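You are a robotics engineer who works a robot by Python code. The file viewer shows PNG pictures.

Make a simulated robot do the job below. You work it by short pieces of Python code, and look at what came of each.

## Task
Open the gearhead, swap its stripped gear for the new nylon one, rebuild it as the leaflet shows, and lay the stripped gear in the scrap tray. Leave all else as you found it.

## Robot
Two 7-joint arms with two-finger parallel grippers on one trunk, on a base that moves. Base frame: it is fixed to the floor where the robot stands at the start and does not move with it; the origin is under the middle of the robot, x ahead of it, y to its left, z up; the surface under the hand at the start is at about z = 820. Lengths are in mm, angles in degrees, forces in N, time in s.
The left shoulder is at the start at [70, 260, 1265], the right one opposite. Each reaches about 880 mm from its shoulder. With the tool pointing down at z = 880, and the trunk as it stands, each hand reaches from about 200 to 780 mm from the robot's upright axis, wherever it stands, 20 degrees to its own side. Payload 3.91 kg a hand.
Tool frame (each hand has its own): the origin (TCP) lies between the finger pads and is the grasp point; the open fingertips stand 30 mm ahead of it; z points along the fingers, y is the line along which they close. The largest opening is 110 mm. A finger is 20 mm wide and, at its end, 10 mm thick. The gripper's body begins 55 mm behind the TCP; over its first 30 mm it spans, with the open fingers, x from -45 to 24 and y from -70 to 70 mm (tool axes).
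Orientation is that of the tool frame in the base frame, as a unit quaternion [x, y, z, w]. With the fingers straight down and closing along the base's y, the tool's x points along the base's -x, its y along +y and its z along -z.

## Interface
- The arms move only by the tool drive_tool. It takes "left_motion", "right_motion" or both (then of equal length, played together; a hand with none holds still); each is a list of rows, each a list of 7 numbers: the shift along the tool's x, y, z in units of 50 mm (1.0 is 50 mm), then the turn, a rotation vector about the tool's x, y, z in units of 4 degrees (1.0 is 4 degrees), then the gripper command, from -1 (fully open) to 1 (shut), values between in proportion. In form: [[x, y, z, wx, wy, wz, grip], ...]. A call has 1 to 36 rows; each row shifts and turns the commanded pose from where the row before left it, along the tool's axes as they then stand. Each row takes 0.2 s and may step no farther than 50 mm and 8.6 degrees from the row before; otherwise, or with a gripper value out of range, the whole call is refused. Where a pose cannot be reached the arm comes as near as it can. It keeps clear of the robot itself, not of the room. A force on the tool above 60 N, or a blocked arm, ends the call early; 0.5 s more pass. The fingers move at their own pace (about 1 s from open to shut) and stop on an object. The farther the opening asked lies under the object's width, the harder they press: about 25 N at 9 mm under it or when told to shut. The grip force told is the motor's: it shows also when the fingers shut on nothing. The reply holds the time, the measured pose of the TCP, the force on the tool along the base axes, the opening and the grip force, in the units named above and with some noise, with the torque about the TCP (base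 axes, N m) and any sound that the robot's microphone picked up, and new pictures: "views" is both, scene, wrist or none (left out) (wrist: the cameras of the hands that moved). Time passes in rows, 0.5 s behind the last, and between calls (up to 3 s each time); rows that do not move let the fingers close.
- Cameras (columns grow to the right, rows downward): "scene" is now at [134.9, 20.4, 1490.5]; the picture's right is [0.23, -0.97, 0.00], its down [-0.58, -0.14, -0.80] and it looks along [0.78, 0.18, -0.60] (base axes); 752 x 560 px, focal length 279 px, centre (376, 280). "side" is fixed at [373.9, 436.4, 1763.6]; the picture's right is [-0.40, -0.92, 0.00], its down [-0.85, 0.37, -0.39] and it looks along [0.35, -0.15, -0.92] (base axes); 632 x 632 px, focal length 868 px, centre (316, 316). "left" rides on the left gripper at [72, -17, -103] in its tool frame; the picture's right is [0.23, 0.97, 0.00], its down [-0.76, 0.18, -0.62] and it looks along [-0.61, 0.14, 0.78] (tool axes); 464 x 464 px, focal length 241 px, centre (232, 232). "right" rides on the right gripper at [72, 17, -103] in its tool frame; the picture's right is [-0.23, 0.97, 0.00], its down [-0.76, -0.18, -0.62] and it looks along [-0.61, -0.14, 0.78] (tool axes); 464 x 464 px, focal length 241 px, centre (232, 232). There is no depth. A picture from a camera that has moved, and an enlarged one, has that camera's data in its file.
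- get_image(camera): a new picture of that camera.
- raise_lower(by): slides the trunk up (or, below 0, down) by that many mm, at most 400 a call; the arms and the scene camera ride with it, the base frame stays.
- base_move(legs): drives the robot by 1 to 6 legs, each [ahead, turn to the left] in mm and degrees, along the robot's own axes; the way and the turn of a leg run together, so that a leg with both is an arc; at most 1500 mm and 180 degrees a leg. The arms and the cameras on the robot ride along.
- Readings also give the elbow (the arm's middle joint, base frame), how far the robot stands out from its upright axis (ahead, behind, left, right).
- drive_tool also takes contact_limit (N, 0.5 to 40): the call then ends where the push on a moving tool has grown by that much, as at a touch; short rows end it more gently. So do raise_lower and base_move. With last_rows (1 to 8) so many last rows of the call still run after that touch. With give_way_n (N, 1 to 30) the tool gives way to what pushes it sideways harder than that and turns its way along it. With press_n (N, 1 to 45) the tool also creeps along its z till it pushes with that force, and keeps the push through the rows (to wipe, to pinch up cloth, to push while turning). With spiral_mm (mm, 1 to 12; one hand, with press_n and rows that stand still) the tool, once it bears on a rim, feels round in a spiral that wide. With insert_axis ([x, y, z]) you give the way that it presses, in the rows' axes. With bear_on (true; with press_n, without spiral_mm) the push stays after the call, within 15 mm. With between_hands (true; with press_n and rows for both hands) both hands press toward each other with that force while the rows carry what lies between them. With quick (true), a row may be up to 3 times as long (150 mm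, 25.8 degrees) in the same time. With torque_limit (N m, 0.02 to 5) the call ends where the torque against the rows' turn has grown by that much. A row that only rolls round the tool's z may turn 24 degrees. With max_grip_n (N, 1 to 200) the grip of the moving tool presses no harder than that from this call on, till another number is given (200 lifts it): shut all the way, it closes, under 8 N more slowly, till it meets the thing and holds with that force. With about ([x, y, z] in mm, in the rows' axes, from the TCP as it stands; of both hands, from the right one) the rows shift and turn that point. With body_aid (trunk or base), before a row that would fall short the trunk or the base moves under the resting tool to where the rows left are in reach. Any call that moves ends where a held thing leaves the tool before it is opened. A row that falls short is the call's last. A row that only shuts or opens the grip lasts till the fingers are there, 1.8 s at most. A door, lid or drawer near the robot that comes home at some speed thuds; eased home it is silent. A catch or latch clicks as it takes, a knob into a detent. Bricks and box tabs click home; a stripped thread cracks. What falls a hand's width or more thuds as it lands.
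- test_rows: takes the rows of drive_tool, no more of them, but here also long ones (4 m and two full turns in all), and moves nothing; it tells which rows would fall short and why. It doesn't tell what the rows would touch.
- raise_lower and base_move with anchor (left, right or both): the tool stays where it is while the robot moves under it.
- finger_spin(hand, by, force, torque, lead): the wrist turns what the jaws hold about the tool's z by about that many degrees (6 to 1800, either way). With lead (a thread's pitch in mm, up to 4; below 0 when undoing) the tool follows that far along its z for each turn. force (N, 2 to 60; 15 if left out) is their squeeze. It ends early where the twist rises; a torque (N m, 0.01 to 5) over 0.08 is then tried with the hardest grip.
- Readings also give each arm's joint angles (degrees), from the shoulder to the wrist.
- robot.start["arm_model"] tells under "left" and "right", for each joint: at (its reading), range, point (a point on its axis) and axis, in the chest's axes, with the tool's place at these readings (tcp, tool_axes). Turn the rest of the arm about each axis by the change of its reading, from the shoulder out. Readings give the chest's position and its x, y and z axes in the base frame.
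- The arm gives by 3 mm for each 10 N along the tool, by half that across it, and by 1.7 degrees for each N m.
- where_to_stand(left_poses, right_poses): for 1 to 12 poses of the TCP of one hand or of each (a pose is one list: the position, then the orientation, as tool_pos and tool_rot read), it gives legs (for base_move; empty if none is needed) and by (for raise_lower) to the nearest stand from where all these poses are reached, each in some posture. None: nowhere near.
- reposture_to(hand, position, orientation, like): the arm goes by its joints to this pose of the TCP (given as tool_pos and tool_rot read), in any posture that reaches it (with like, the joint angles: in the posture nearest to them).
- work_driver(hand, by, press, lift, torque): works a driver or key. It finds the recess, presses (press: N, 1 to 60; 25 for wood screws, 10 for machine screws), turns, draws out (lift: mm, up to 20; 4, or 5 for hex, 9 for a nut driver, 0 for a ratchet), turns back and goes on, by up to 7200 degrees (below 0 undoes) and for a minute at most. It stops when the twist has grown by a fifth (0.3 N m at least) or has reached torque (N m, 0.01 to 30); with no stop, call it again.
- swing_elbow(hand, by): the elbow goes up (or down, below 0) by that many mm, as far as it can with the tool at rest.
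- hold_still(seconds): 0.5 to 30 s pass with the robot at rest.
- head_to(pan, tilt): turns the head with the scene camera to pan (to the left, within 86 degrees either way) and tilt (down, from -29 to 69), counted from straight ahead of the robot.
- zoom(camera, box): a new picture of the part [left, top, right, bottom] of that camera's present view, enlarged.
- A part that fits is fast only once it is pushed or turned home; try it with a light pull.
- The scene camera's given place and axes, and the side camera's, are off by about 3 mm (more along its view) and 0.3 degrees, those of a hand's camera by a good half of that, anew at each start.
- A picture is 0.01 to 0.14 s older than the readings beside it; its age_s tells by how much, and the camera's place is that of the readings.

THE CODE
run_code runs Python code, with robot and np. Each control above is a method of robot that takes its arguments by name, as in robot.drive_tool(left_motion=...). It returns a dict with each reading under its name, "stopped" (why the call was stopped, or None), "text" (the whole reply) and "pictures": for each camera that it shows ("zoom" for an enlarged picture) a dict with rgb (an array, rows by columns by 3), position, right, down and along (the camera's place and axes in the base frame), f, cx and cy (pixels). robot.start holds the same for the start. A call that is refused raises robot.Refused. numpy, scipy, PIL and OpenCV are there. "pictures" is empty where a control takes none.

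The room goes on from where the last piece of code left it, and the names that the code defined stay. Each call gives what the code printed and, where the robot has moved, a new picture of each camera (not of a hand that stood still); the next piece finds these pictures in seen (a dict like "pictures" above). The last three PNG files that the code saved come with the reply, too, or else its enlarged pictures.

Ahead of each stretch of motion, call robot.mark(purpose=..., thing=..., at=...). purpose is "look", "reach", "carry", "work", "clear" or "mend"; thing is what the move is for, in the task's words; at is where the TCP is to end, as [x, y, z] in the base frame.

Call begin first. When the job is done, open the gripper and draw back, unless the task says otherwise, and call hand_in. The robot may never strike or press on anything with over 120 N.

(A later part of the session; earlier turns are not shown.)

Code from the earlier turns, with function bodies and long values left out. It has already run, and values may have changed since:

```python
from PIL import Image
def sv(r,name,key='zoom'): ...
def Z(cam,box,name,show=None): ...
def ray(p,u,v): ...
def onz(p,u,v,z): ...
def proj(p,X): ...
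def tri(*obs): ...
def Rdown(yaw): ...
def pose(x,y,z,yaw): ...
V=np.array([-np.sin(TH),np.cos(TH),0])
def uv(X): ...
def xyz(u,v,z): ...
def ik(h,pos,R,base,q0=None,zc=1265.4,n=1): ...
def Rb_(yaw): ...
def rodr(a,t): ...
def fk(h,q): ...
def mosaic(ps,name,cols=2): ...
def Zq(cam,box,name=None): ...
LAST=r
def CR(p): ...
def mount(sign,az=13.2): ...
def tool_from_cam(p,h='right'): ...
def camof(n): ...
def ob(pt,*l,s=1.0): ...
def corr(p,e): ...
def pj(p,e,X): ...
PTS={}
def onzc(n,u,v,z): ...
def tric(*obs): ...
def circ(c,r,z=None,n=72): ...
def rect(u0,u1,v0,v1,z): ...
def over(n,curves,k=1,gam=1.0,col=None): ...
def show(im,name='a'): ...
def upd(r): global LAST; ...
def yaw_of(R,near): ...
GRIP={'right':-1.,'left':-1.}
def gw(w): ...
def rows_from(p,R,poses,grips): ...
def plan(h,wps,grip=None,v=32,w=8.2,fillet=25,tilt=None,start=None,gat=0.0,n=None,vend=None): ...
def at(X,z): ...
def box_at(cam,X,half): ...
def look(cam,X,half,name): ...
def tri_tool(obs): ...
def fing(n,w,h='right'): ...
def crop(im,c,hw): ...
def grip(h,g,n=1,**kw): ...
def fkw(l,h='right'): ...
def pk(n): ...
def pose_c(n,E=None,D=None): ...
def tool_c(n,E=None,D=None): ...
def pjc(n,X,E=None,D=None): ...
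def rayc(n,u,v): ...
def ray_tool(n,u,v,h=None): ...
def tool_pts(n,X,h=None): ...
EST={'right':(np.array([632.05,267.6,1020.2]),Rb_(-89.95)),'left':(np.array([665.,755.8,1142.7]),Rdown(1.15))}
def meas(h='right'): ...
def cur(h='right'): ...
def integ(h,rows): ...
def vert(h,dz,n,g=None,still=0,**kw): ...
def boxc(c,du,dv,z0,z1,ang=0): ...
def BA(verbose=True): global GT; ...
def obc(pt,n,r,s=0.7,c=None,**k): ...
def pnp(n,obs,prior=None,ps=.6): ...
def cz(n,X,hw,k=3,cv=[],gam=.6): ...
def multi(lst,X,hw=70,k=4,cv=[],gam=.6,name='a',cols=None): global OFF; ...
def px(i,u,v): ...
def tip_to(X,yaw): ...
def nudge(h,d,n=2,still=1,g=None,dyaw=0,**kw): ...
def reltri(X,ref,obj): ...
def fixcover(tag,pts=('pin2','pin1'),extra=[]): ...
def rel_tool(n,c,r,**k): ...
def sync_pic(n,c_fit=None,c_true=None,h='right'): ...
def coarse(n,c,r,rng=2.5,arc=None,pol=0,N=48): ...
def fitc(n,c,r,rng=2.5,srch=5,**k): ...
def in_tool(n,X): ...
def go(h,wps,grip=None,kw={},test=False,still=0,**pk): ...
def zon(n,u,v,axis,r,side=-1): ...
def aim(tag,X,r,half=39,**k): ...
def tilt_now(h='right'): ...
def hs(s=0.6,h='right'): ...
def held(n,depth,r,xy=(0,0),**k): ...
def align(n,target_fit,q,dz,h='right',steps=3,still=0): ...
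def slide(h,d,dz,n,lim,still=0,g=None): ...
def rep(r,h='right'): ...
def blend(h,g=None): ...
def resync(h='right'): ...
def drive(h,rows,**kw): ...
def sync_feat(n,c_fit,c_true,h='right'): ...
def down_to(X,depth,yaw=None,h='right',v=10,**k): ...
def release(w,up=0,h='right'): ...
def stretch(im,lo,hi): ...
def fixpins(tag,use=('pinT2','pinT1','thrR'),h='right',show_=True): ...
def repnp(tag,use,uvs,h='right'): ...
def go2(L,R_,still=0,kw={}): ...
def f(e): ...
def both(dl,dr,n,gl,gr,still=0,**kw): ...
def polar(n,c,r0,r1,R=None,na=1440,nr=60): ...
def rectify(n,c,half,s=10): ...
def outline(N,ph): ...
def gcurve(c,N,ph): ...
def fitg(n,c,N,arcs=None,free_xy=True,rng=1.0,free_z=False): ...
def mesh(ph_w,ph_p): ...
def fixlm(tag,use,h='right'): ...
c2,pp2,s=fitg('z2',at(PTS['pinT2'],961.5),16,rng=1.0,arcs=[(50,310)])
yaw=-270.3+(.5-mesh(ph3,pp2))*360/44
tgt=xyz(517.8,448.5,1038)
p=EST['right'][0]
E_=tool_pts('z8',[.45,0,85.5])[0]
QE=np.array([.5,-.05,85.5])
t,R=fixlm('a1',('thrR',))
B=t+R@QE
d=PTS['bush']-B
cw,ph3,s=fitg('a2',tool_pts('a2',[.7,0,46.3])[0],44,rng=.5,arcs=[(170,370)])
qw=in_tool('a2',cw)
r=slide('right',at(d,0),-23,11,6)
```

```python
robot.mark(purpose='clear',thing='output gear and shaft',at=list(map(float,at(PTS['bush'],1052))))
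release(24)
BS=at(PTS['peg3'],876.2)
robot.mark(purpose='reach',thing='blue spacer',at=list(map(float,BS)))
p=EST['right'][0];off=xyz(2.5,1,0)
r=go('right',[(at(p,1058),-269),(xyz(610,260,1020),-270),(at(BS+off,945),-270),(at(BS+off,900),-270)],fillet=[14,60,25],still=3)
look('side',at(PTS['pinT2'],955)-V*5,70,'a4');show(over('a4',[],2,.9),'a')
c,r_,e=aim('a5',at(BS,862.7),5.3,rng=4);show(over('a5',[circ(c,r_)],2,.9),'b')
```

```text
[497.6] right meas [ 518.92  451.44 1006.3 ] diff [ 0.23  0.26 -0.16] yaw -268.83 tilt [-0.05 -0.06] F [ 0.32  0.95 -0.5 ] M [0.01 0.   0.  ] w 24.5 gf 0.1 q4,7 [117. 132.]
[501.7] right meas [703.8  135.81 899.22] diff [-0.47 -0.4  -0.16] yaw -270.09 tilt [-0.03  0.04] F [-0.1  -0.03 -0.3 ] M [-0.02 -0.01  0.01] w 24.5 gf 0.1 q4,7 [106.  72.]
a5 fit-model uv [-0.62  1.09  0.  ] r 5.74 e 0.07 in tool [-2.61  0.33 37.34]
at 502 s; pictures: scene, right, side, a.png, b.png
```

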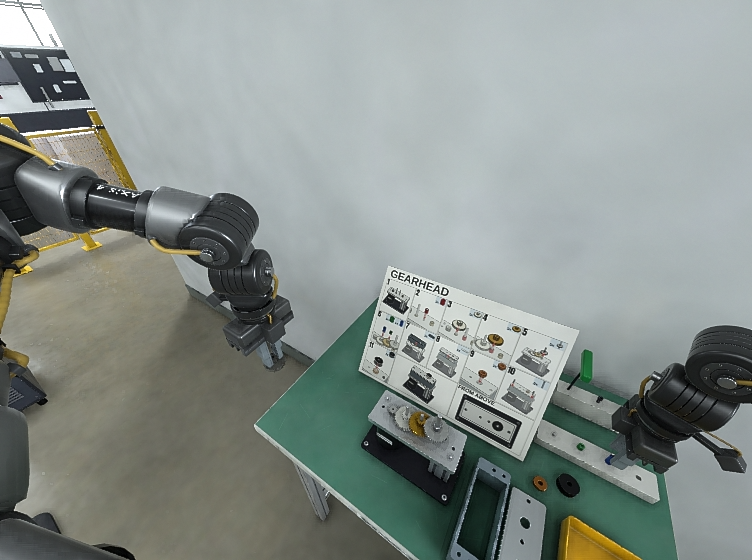

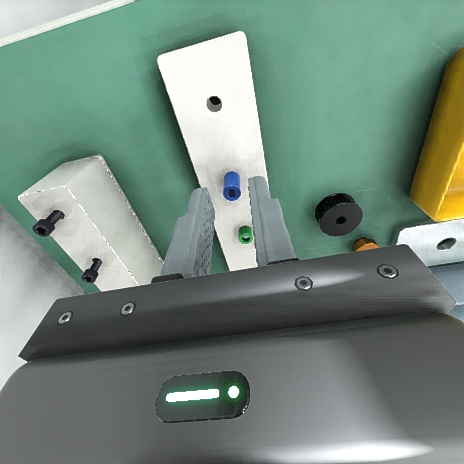

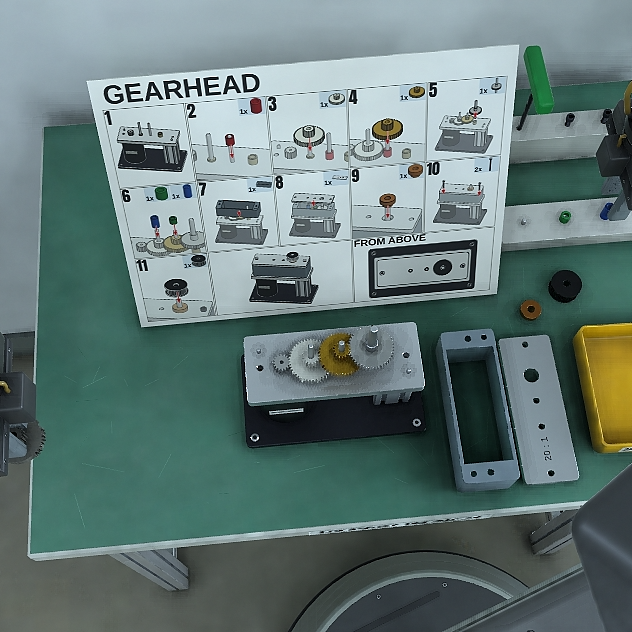

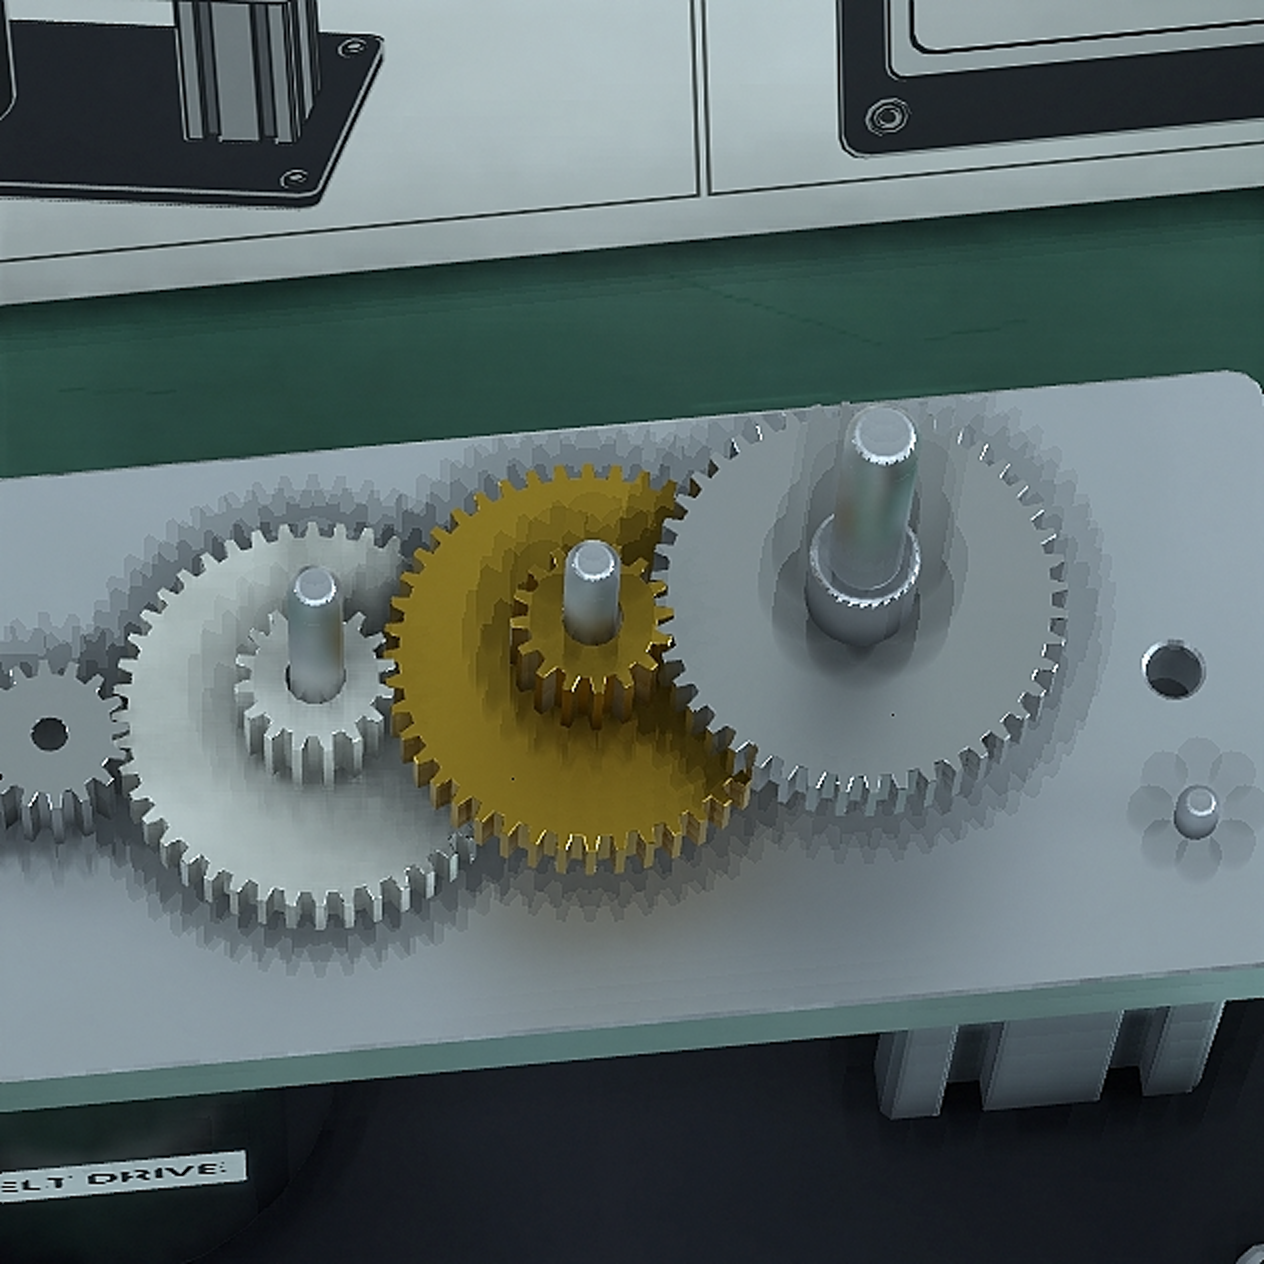

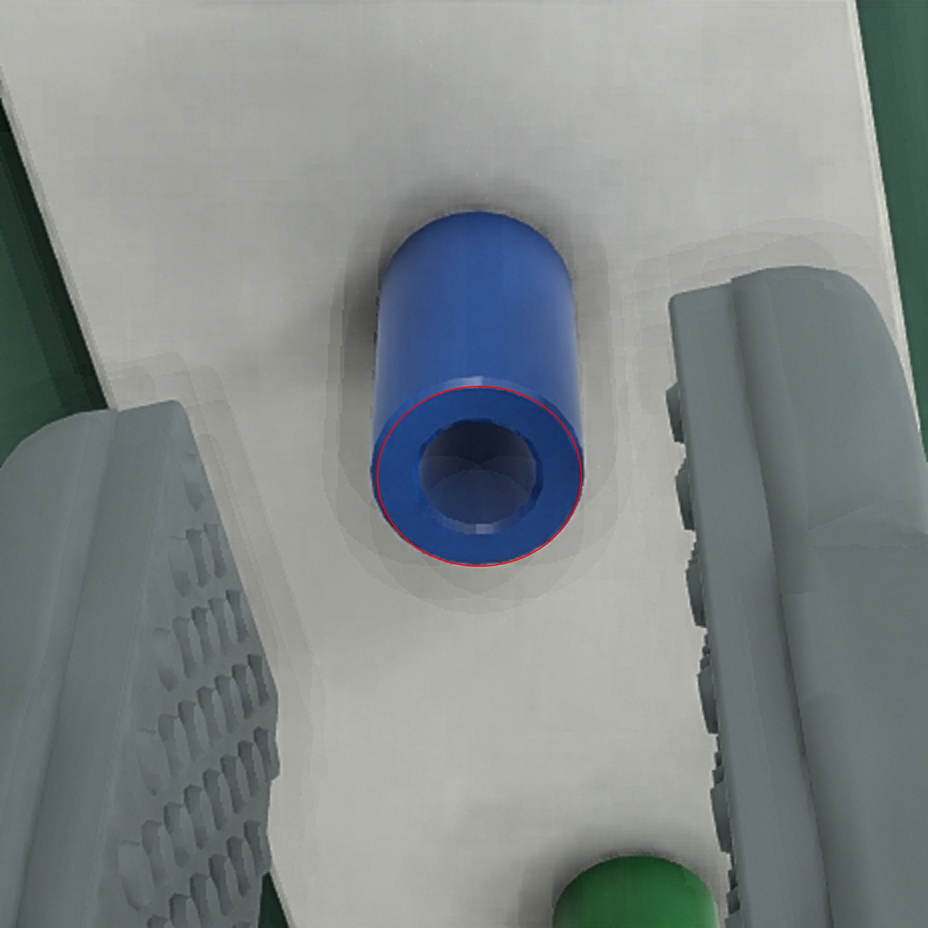

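```python
r=align('a5',c,[-.3,0,37.34],-23.6,steps=4)
r=grip('right',1.0)
look('right',at(BS,856),39,'a6')
q,cu,c=held('a6',13.7,3.3,rng=2.5);q2,cu2,c2=held('a6',35.3,6.0,rng=2.5,arc=(200,340),fix_r=True)
show(over('a6',[cu,cu2],2,.7),'a')
```

```text
align uv [ -0.33   2.31 -23.6 ]
[503.0] right meas [704.2  138.28 876.15] diff [ 0.26 -0.25  0.37] yaw -270.12 tilt [-0.    0.03] F [ 0.24 -1.08  0.5 ] M [-0.02  0.03  0.02] w 24.5 gf 0.1 q4,7 [104.  71.]
[503.8] right meas [703.8  137.93 876.17] diff [-0.14 -0.59  0.39] yaw -270.17 tilt [-0.01  0.2 ] F [-1.87 -1.03  0.8 ] M [-0.    0.07  0.  ] w 11.1 gf 25.3 q4,7 [103.  71.]
held at depth 13.7 [ 0.92 -0.15 13.7 ] r 3.32 e 0.03
held at depth 35.3 [ 0.75 -0.18 35.3 ] r 6.00 e 0.03
at 504 s; pictures: scene, right, side, a.png
```

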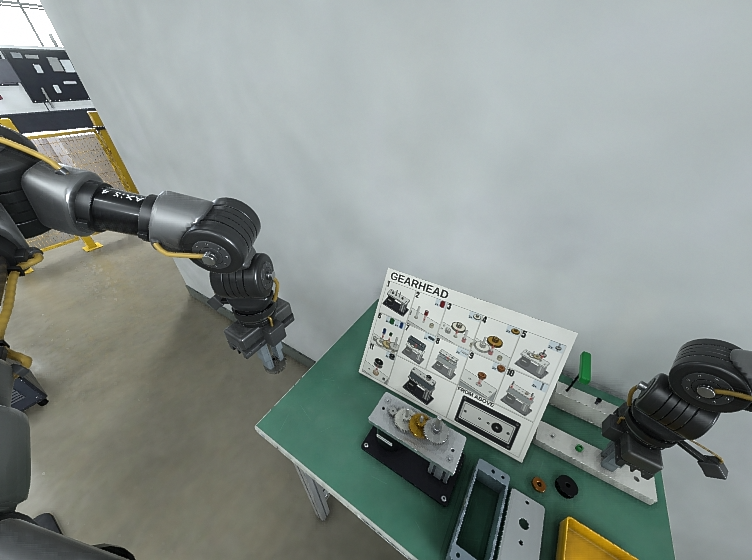

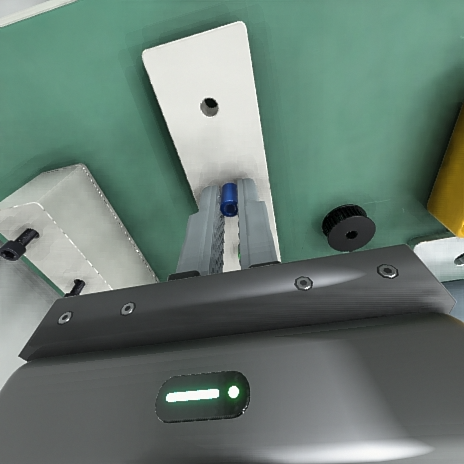

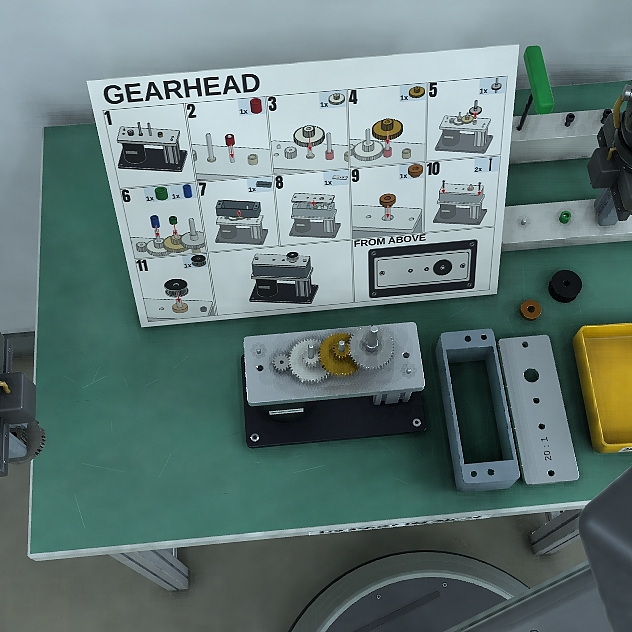

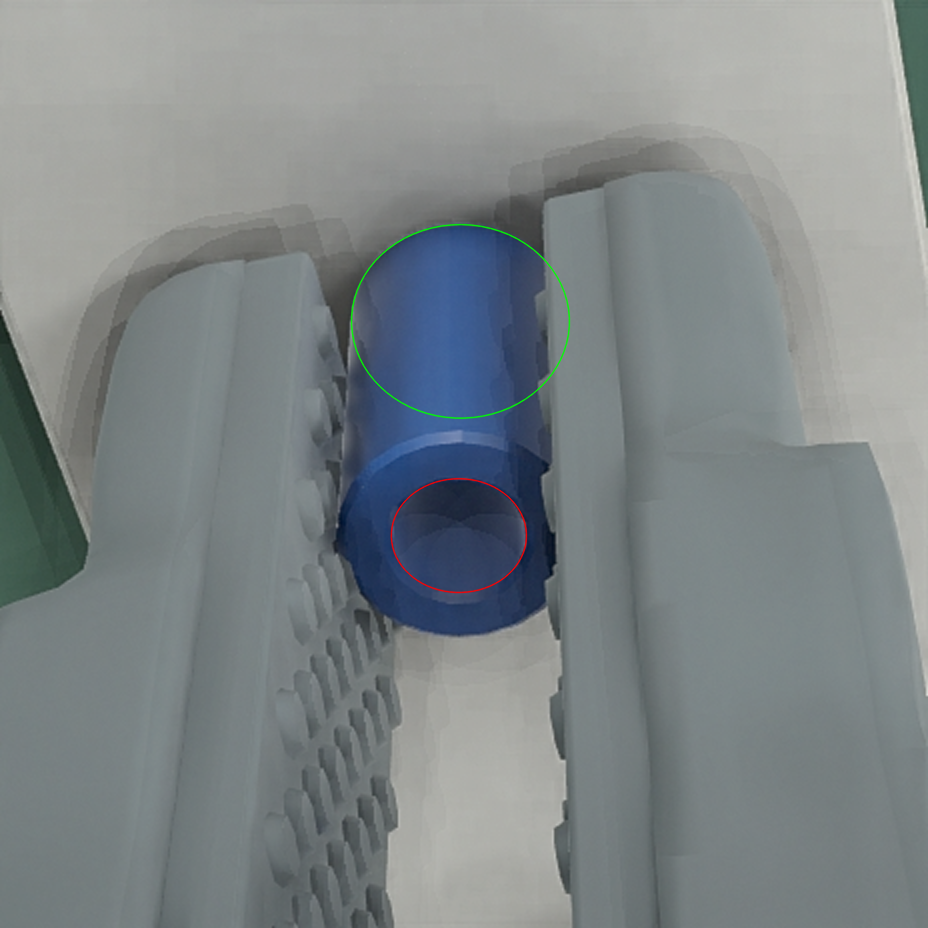

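```python
QB=np.array([.75,-.15,35.5])
tgt=xyz(517.3,509.5,1020)
robot.mark(purpose='carry',thing='blue spacer',at=list(map(float,tgt)))
p=EST['right'][0]
r=go('right',[(at(p,935),-270),(xyz(610,260,1035),-270),(xyz(522,430,1060),-270),(at(tgt,1058),-270),(tgt,-270)],fillet=[25,60,30,25],still=3)
n=fixpins('a7',use=('pinT2',))
look('right',at(PTS['pinT1'],982),39,'a8');show(over('a8',[circ(PTS['pinT1'],2),circ(tool_pts('a8',QB)[0],6)],2,.8),'a')
```

```text
[508.4] right meas [ 521.2   511.41 1018.94] diff [ 0.78  0.38 -0.21] yaw -270.12 tilt [-0.02  0.13] F [0.22 0.28 0.1 ] M [-0.03  0.    0.01] w 11.1 gf 25.2 q4,7 [105. 130.]
  pinT2 [ 2.06 -1.54  0.  ] e 0.03
pnp d [-1.31  2.1  -0.35  0.02  0.03  0.01] res [0.3 0. ] tool uv [ 520.07  511.64 1019.04]
at 508 s; pictures: scene, right, side, c.png, a.png
```

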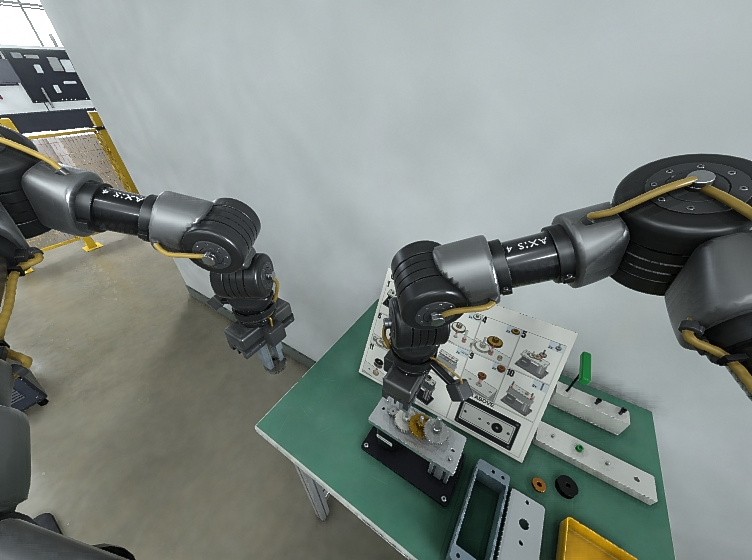

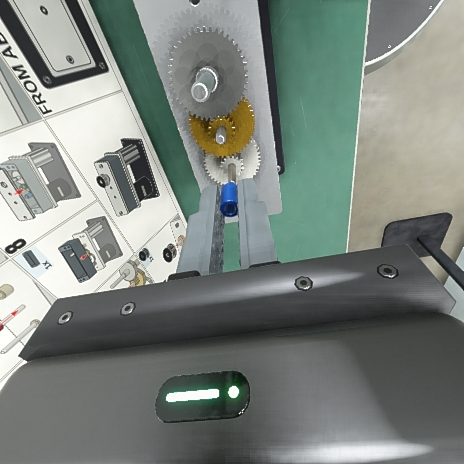

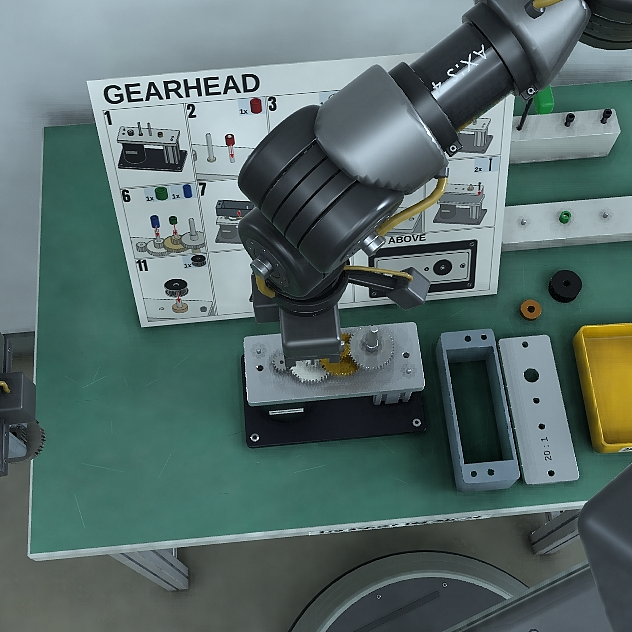

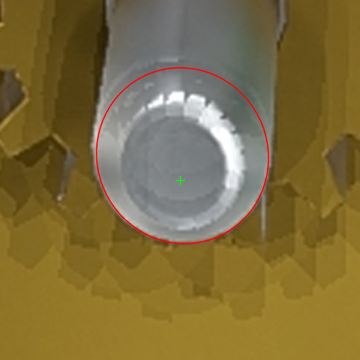

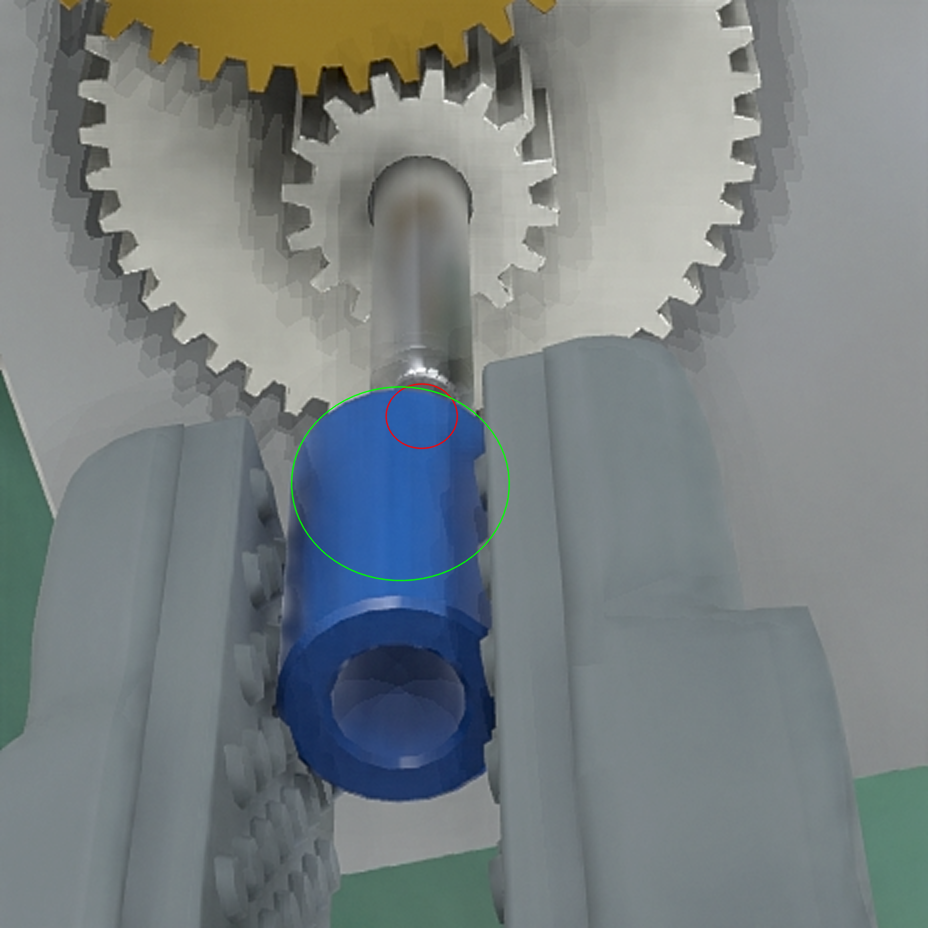

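```python
def pin_px(n,k,u_,v_):
    o=(pjc(n,PTS[k])*3).astype(int)/3-60;return (PTS[k],n,o[0]+(u_%360)/3,o[1]+v_/3)
ob=[pin_px('a7pinT2','pinT2',175,171)]
X=at(PTS['pinT1'],949.7);c,ph,s=fitg('a8',X,16,rng=1,arcs=[(150,390)]);print(uv(c-X),ph);ob.append((X,'a8',*pjc('a8',c)))
t,R=pnp('a8',ob,prior=(EST['right'][0]+np.array(LAST['right_tool_pos']))/2);EST['right']=(t,EST['right'][1])
B=t+R@QB;d=PTS['pinT1']-B;print(uv(B),uv(d))
robot.mark(purpose='carry',thing='blue spacer onto pin 1',at=list(map(float,at(PTS['pinT1'],985.4))))
r=nudge('right',at(d,d[2]+2),n=3,still=2)
n=fixpins('a9',use=('pinT2',))
look('right',at(PTS['pinT1'],975),39,'b1');show(over('b1',[circ(PTS['pinT1'],2),circ(tool_pts('b1',QB)[0],6)],2,.8),'a')
```

```text
[-0.1  -0.15  0.  ] 4.077936103584548
pnp d [-1.23  2.52 -0.58 -0.    0.02 -0.01] res [ 1.1  0.5 -1.  -0.7] tool uv [ 520.09  512.02 1018.78]
[520.14 511.17 983.28] [-1.53 -1.56 -5.02]
[509.5] right meas [ 518.01  508.48 1017.06] diff [-0.55 -1.98  1.29] yaw -270.14 tilt [-0.02  0.1 ] F [-0.08  1.23  0.4 ] M [-0.01  0.03 -0.02] w 11.1 gf 25.0 q4,7 [106. 130.]
  pinT2 [ 1.24 -1.36  0.  ] e 0.03
pnp d [-0.61  1.72 -0.39  0.02  0.02  0.01] res [ 0.2 -0. ] tool uv [ 517.77  509.2  1016.63]
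at 510 s; pictures: scene, side, c.png, a.png
```

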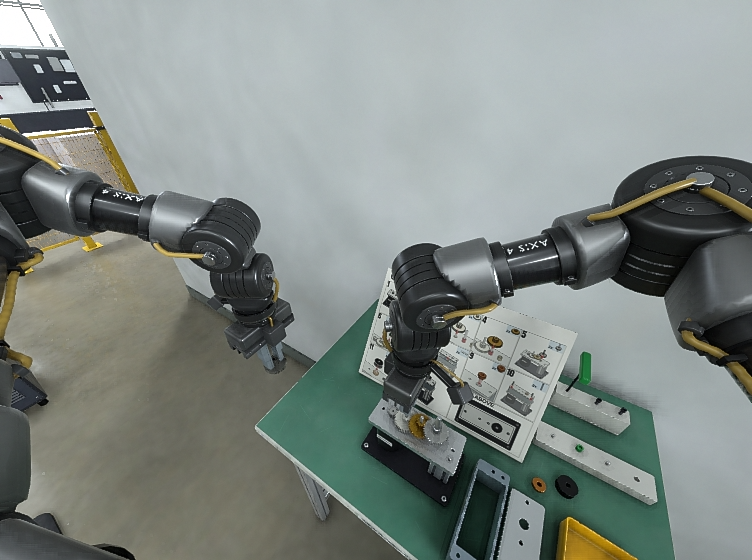

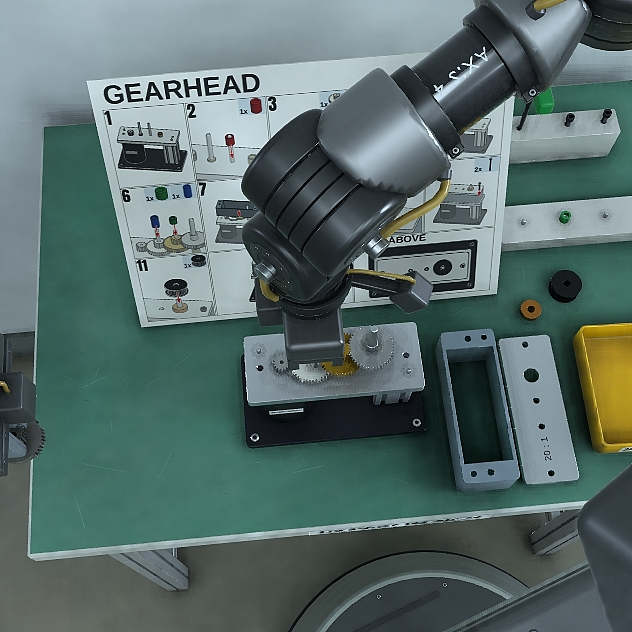

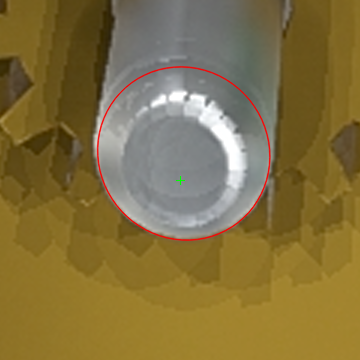

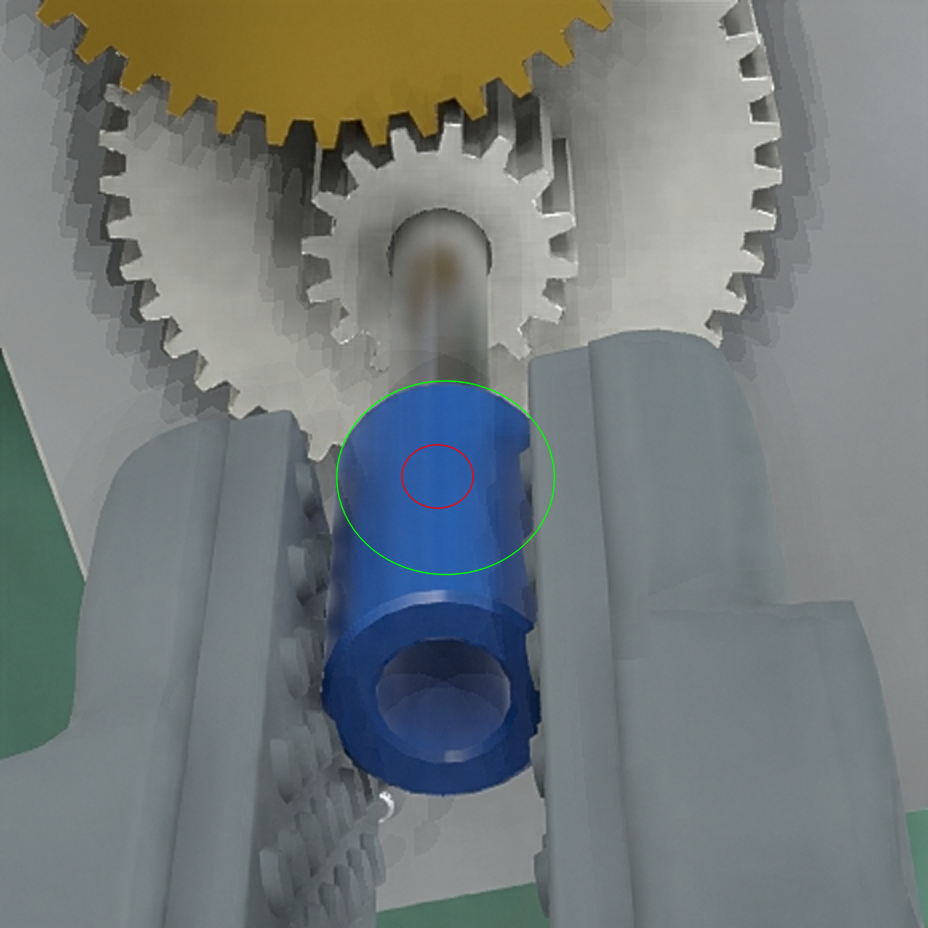

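```python
ob=[pin_px('a9pinT2','pinT2',176,168)]
X=at(PTS['pinT1'],949.7);c,ph,s=fitg('b1',X,16,rng=1,arcs=[(150,390)]);print(uv(c-X),ph);ob.append((X,'b1',*pjc('b1',c)))
t,R=pnp('b1',ob,prior=(EST['right'][0]+np.array(LAST['right_tool_pos']))/2);EST['right']=(t,EST['right'][1])
B=t+R@QB;d=PTS['pinT1']-B;print(uv(B),uv(d))
r=slide('right',at(d,0)*.9,-(B[2]-947.5),11,6)
```

```text
[-0.09 -0.13  0.  ] 4.01673528009678
pnp d [-0.56  2.09 -0.26 -0.02  0.01 -0.01] res [ 0.9  1.2 -1.1 -1.4] tool uv [ 517.75  509.5  1016.73]
[517.84 508.66 981.23] [ 0.77  0.94 -2.96]
[510.7] right meas [ 518.92  509.84 1012.88] diff [0. 0. 0.] yaw -270.18 tilt [-0.02  0.14] F [ 0.03 -0.1  -0.6 ] M [-0.01 -0.03  0.  ] w 11.0 gf 25.5 q4,7 [105. 130.]
   >> stopped in row 3 (right hand): the force on the tool changed by as much as was asked; the  []
at 511 s; pictures: scene, right, side
```

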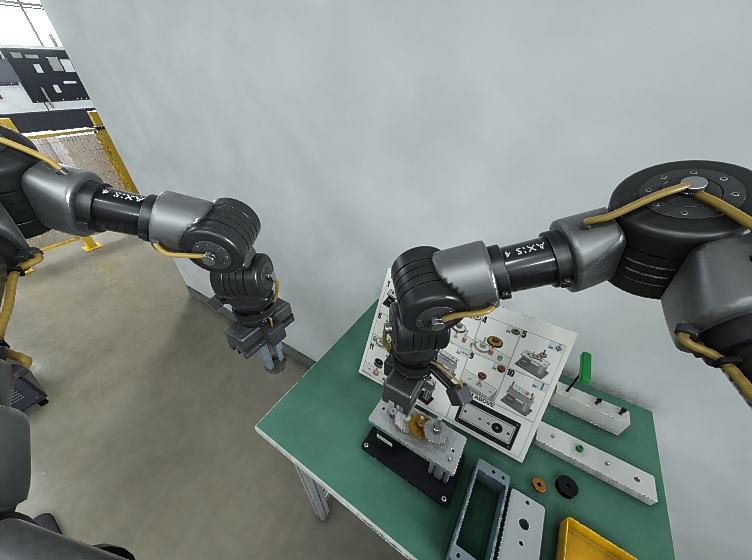

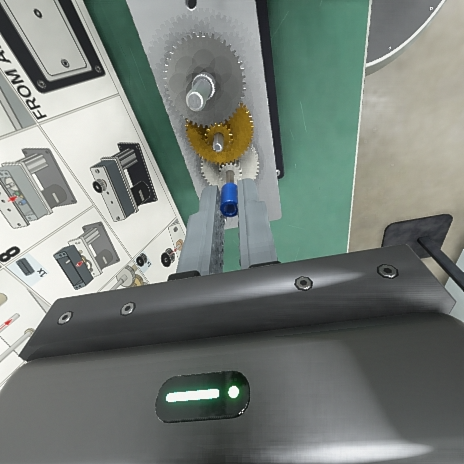

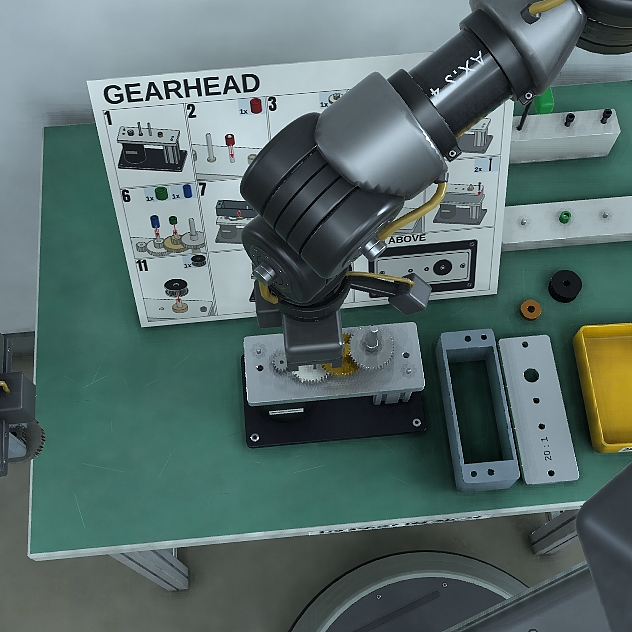

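```python
n=fixpins('b2',use=('pinT2',))
look('right',at(PTS['pinT1'],975),39,'b3')
q,cu,c=held('b3',13.7,3.3,rng=2.5);q2,cu2,c2=held('b3',35.3,6.0,rng=2.5,arc=(200,340),fix_r=True)
show(over('b3',[circ(PTS['pinT1'],2),cu,cu2],2,.8),'a')
look('scene',at(PTS['pinT1'],975),31,'b3s');show(over('b3s',[circ(PTS['pinT1'],2),cu2],1,.8),'b')
```

```text
pinT2 [1.49 0.35 0.  ] e 0.03
pnp d [-1.39  0.16 -0.14  0.    0.03  0.  ] res [ 0.2 -0.2] tool uv [ 518.05  509.53 1012.7 ]
held at depth 13.7 [ 0.83 -0.16 13.7 ] r 3.30 e 0.03
held at depth 35.3 [ 0.69 -0.21 35.3 ] r 6.00 e 0.03
at 511 s; pictures: c.png, a.png, b.png
```

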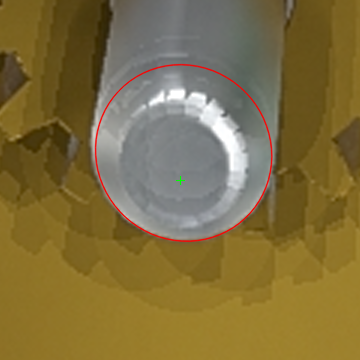

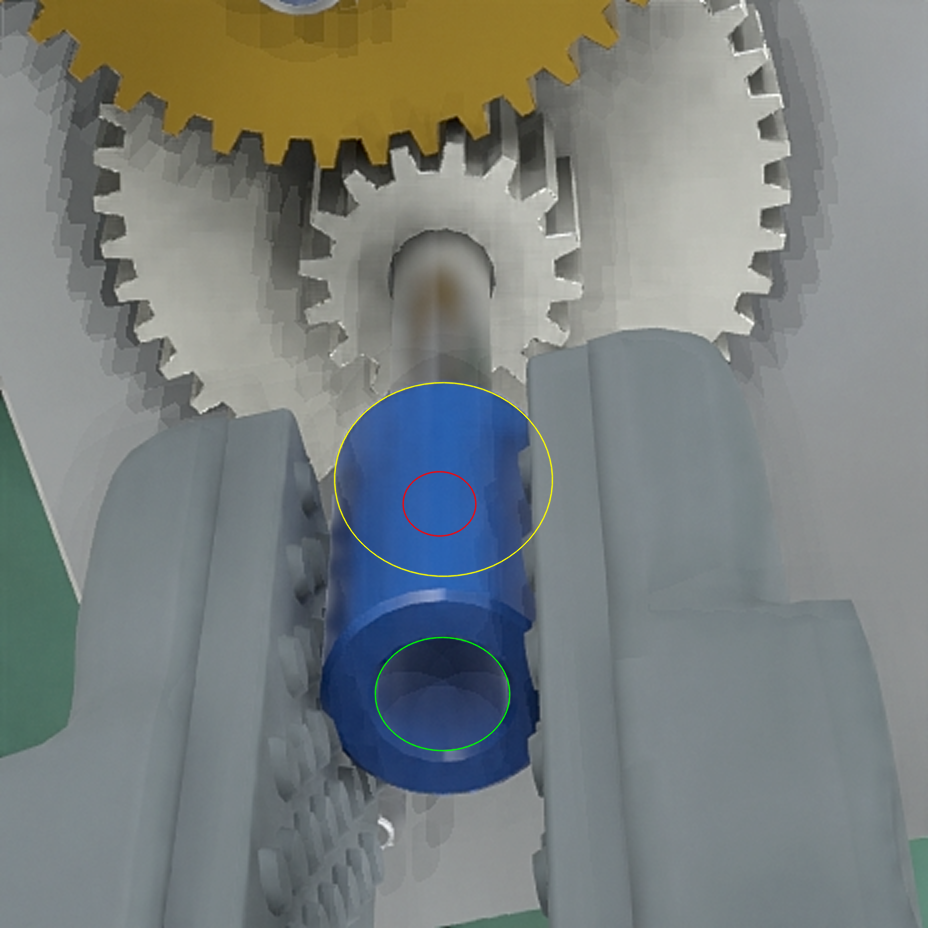

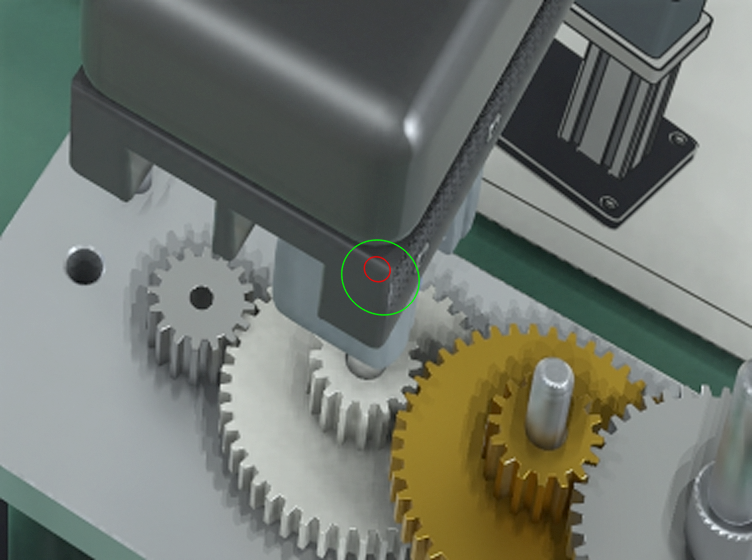

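```python
def slide2(h,d,dz,n,lim,up=.4,still=0):
    g=GRIP[h];p,R=EST[h];d=at(d,0)
    poses=[(p+d+[0,0,up],R),(p+d+[0,0,up*.5],R)]+[(p+d+[0,0,dz*(i+1)/n],R) for i in range(n)]
    r=drive(h,rows_from(p,R,poses,[g]*len(poses))+[[0,0,0,0,0,0,g]]*still,contact_limit=lim);rep(r,h);return r
r=slide2('right',xyz(.35,1.15,0),-31,10,6)
```

```text
[513.9] right meas [519.53 511.26 984.05] diff [0. 0. 0.] yaw -270.09 tilt [-0.03  0.04] F [0.19 0.06 0.7 ] M [-0.03  0.01  0.01] w 11.0 gf 25.0 q4,7 [104. 129.]
   >> stopped in row 12 (right hand): the force on the tool changed by as much as was asked; the []
at 514 s; pictures: scene, right, side
```

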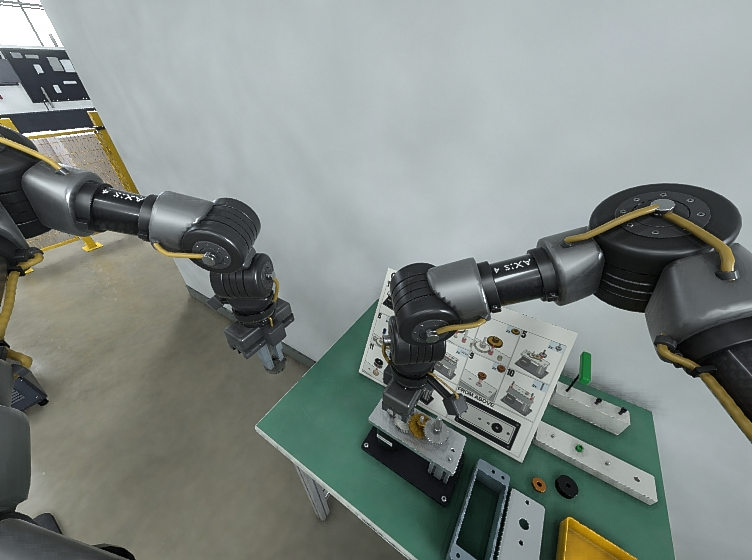

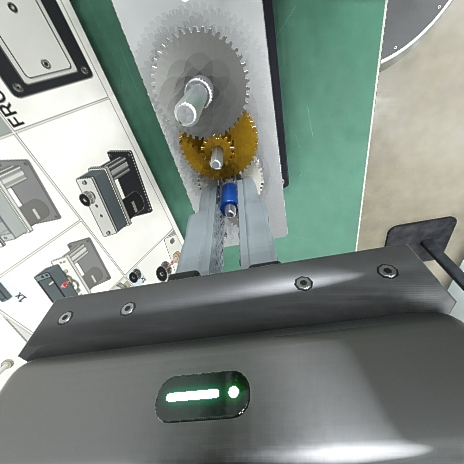

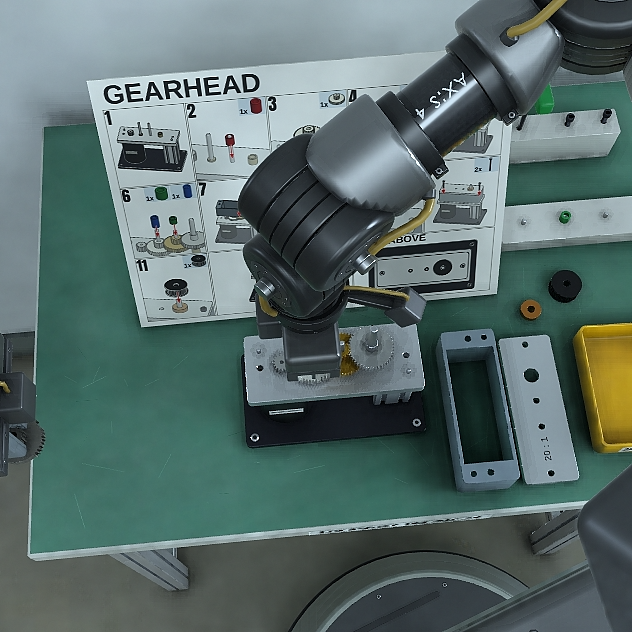

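```python
robot.mark(purpose='clear',thing='blue spacer',at=list(map(float,at(PTS['pinT1'],1055))))
release(24)
GS=at(PTS['peg2'],873.4)
robot.mark(purpose='reach',thing='green spacer',at=list(map(float,GS)))
p=EST['right'][0];off=xyz(2.5,2.5,0)
r=go('right',[(at(p,1058),-270),(xyz(530,425,1058),-270),(xyz(640,250,990),-270),(at(GS+off,935),-270),(at(GS+off,890),-270)],fillet=[22,30,60,25],still=3)
look('side',at(PTS['pinT1'],960),53,'b4');show(over('b4',[],1,.9),'a')
c,r_,e=aim('b5',at(GS,851.7),3.3,rng=4);show(over('b5',[circ(c,r_),circ(at(c,840.7),6),circ(c,6)],2,.9),'b')
```

```text
[514.7] right meas [519.63 511.53 983.84] diff [ 0.09  0.28 -0.22] yaw -270.09 tilt [-0.04  0.05] F [-0.36 -0.85 -0.2 ] M [-0.01  0.05  0.  ] w 24.0 gf 0.0 q4,7 [104. 129.]
[519.2] right meas [704.17 188.95 890.28] diff [-0.39 -0.09  0.06] yaw -270.08 tilt [0.   0.04] F [-0.09  0.29  0.7 ] M [0.01 0.   0.01] w 24.0 gf 0.0 q4,7 [104.  78.]
b5 fit-model uv [ 0.93 -0.87  0.  ] r 3.26 e 0.03 in tool [ 2.15  0.2  38.15]
at 519 s; pictures: scene, right, side, a.png, b.png
```

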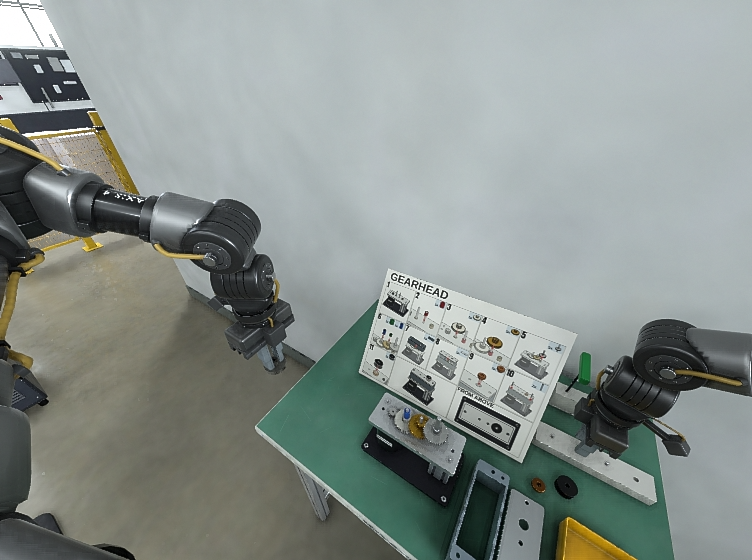

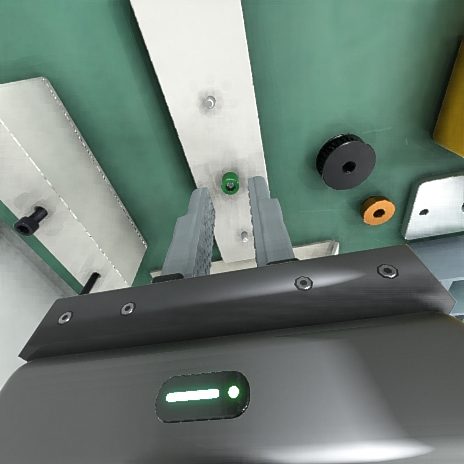

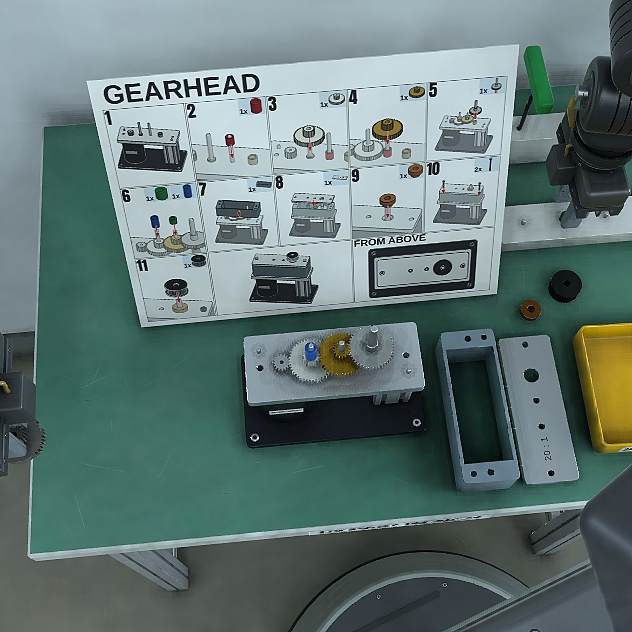

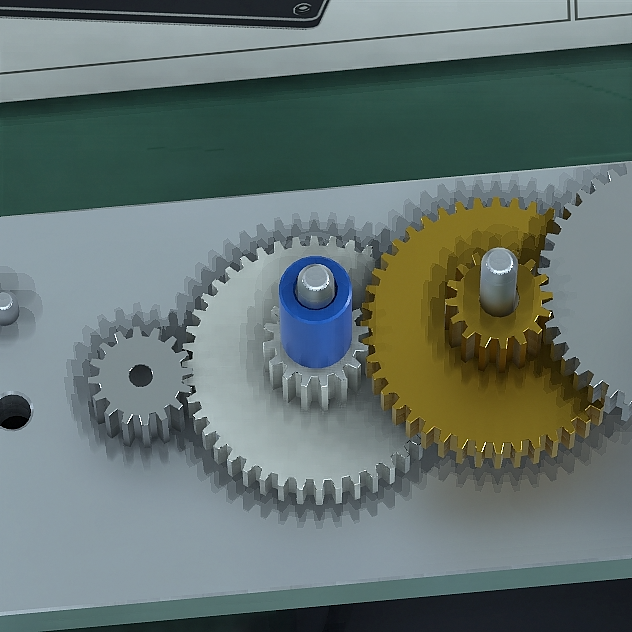

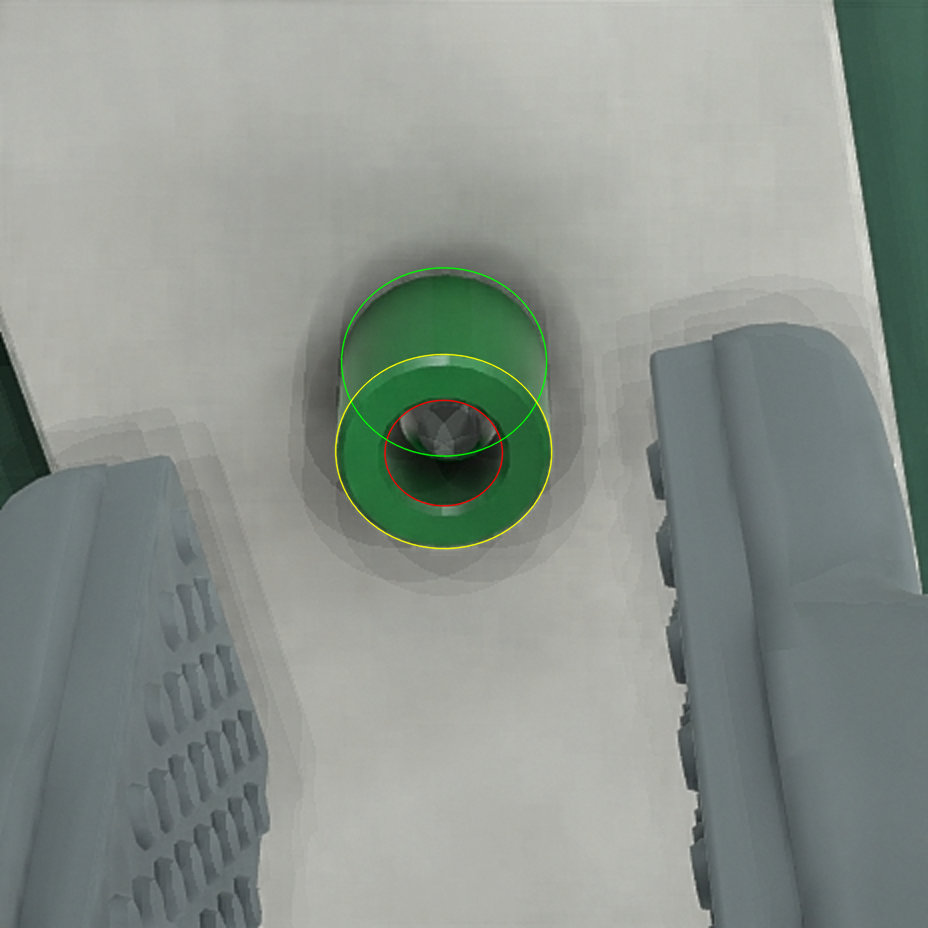

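```python
r=align('b5',c,[0,0,38.15],-15.9,steps=3)
r=grip('right',1.0)
look('right',at(GS,848),39,'b6')
def held0(n,depth,r,**k):
    """as held, with the depth chosen so that the part lies midway between the pads"""
    q,cu,c=held(n,depth,r,**k);cam=in_tool(n,rayc(n,0,0)[0]);s=cam[1]/(cam[1]-q[1]);q0=cam+(q-cam)*s;print('   on y=0:',q0,'scale %.4f'%s);return q0,cu
q,cu=held0('b6',22.5,3.27,rng=2.5);q2,cu2=held0('b6',32.3,6.0,rng=2.5,arc=(190,350),fix_r=True)
show(over('b6',[cu,cu2],2,.7),'a')
```

```text
align uv [ -0.2   -2.15 -15.9 ]
[520.3] right meas [703.81 186.55 875.16] diff [-0.55 -0.35  0.84] yaw -270.06 tilt [-0.03  0.02] F [ 0.22  0.28 -0.6 ] M [0.02 0.03 0.01] w 24.0 gf 0.1 q4,7 [103.  77.]
[521.0] right meas [703.89 186.58 874.96] diff [-0.47 -0.32  0.64] yaw -270.06 tilt [-0.01  0.09] F [-0.09  0.6  -1.  ] M [-0.01  0.02  0.01] w 10.8 gf 24.6 q4,7 [103.  77.]
held at depth 22.5 [ 0.22  0.03 22.5 ] r 3.26 e 0.03
   on y=0: [ 0.08  0.   22.73] scale 1.0018
held at depth 32.3 [ 0.32  0.09 32.3 ] r 6.00 e 0.03
   on y=0: [-0.08  0.   33.03] scale 1.0053
at 521 s; pictures: scene, right, side, a.png
```

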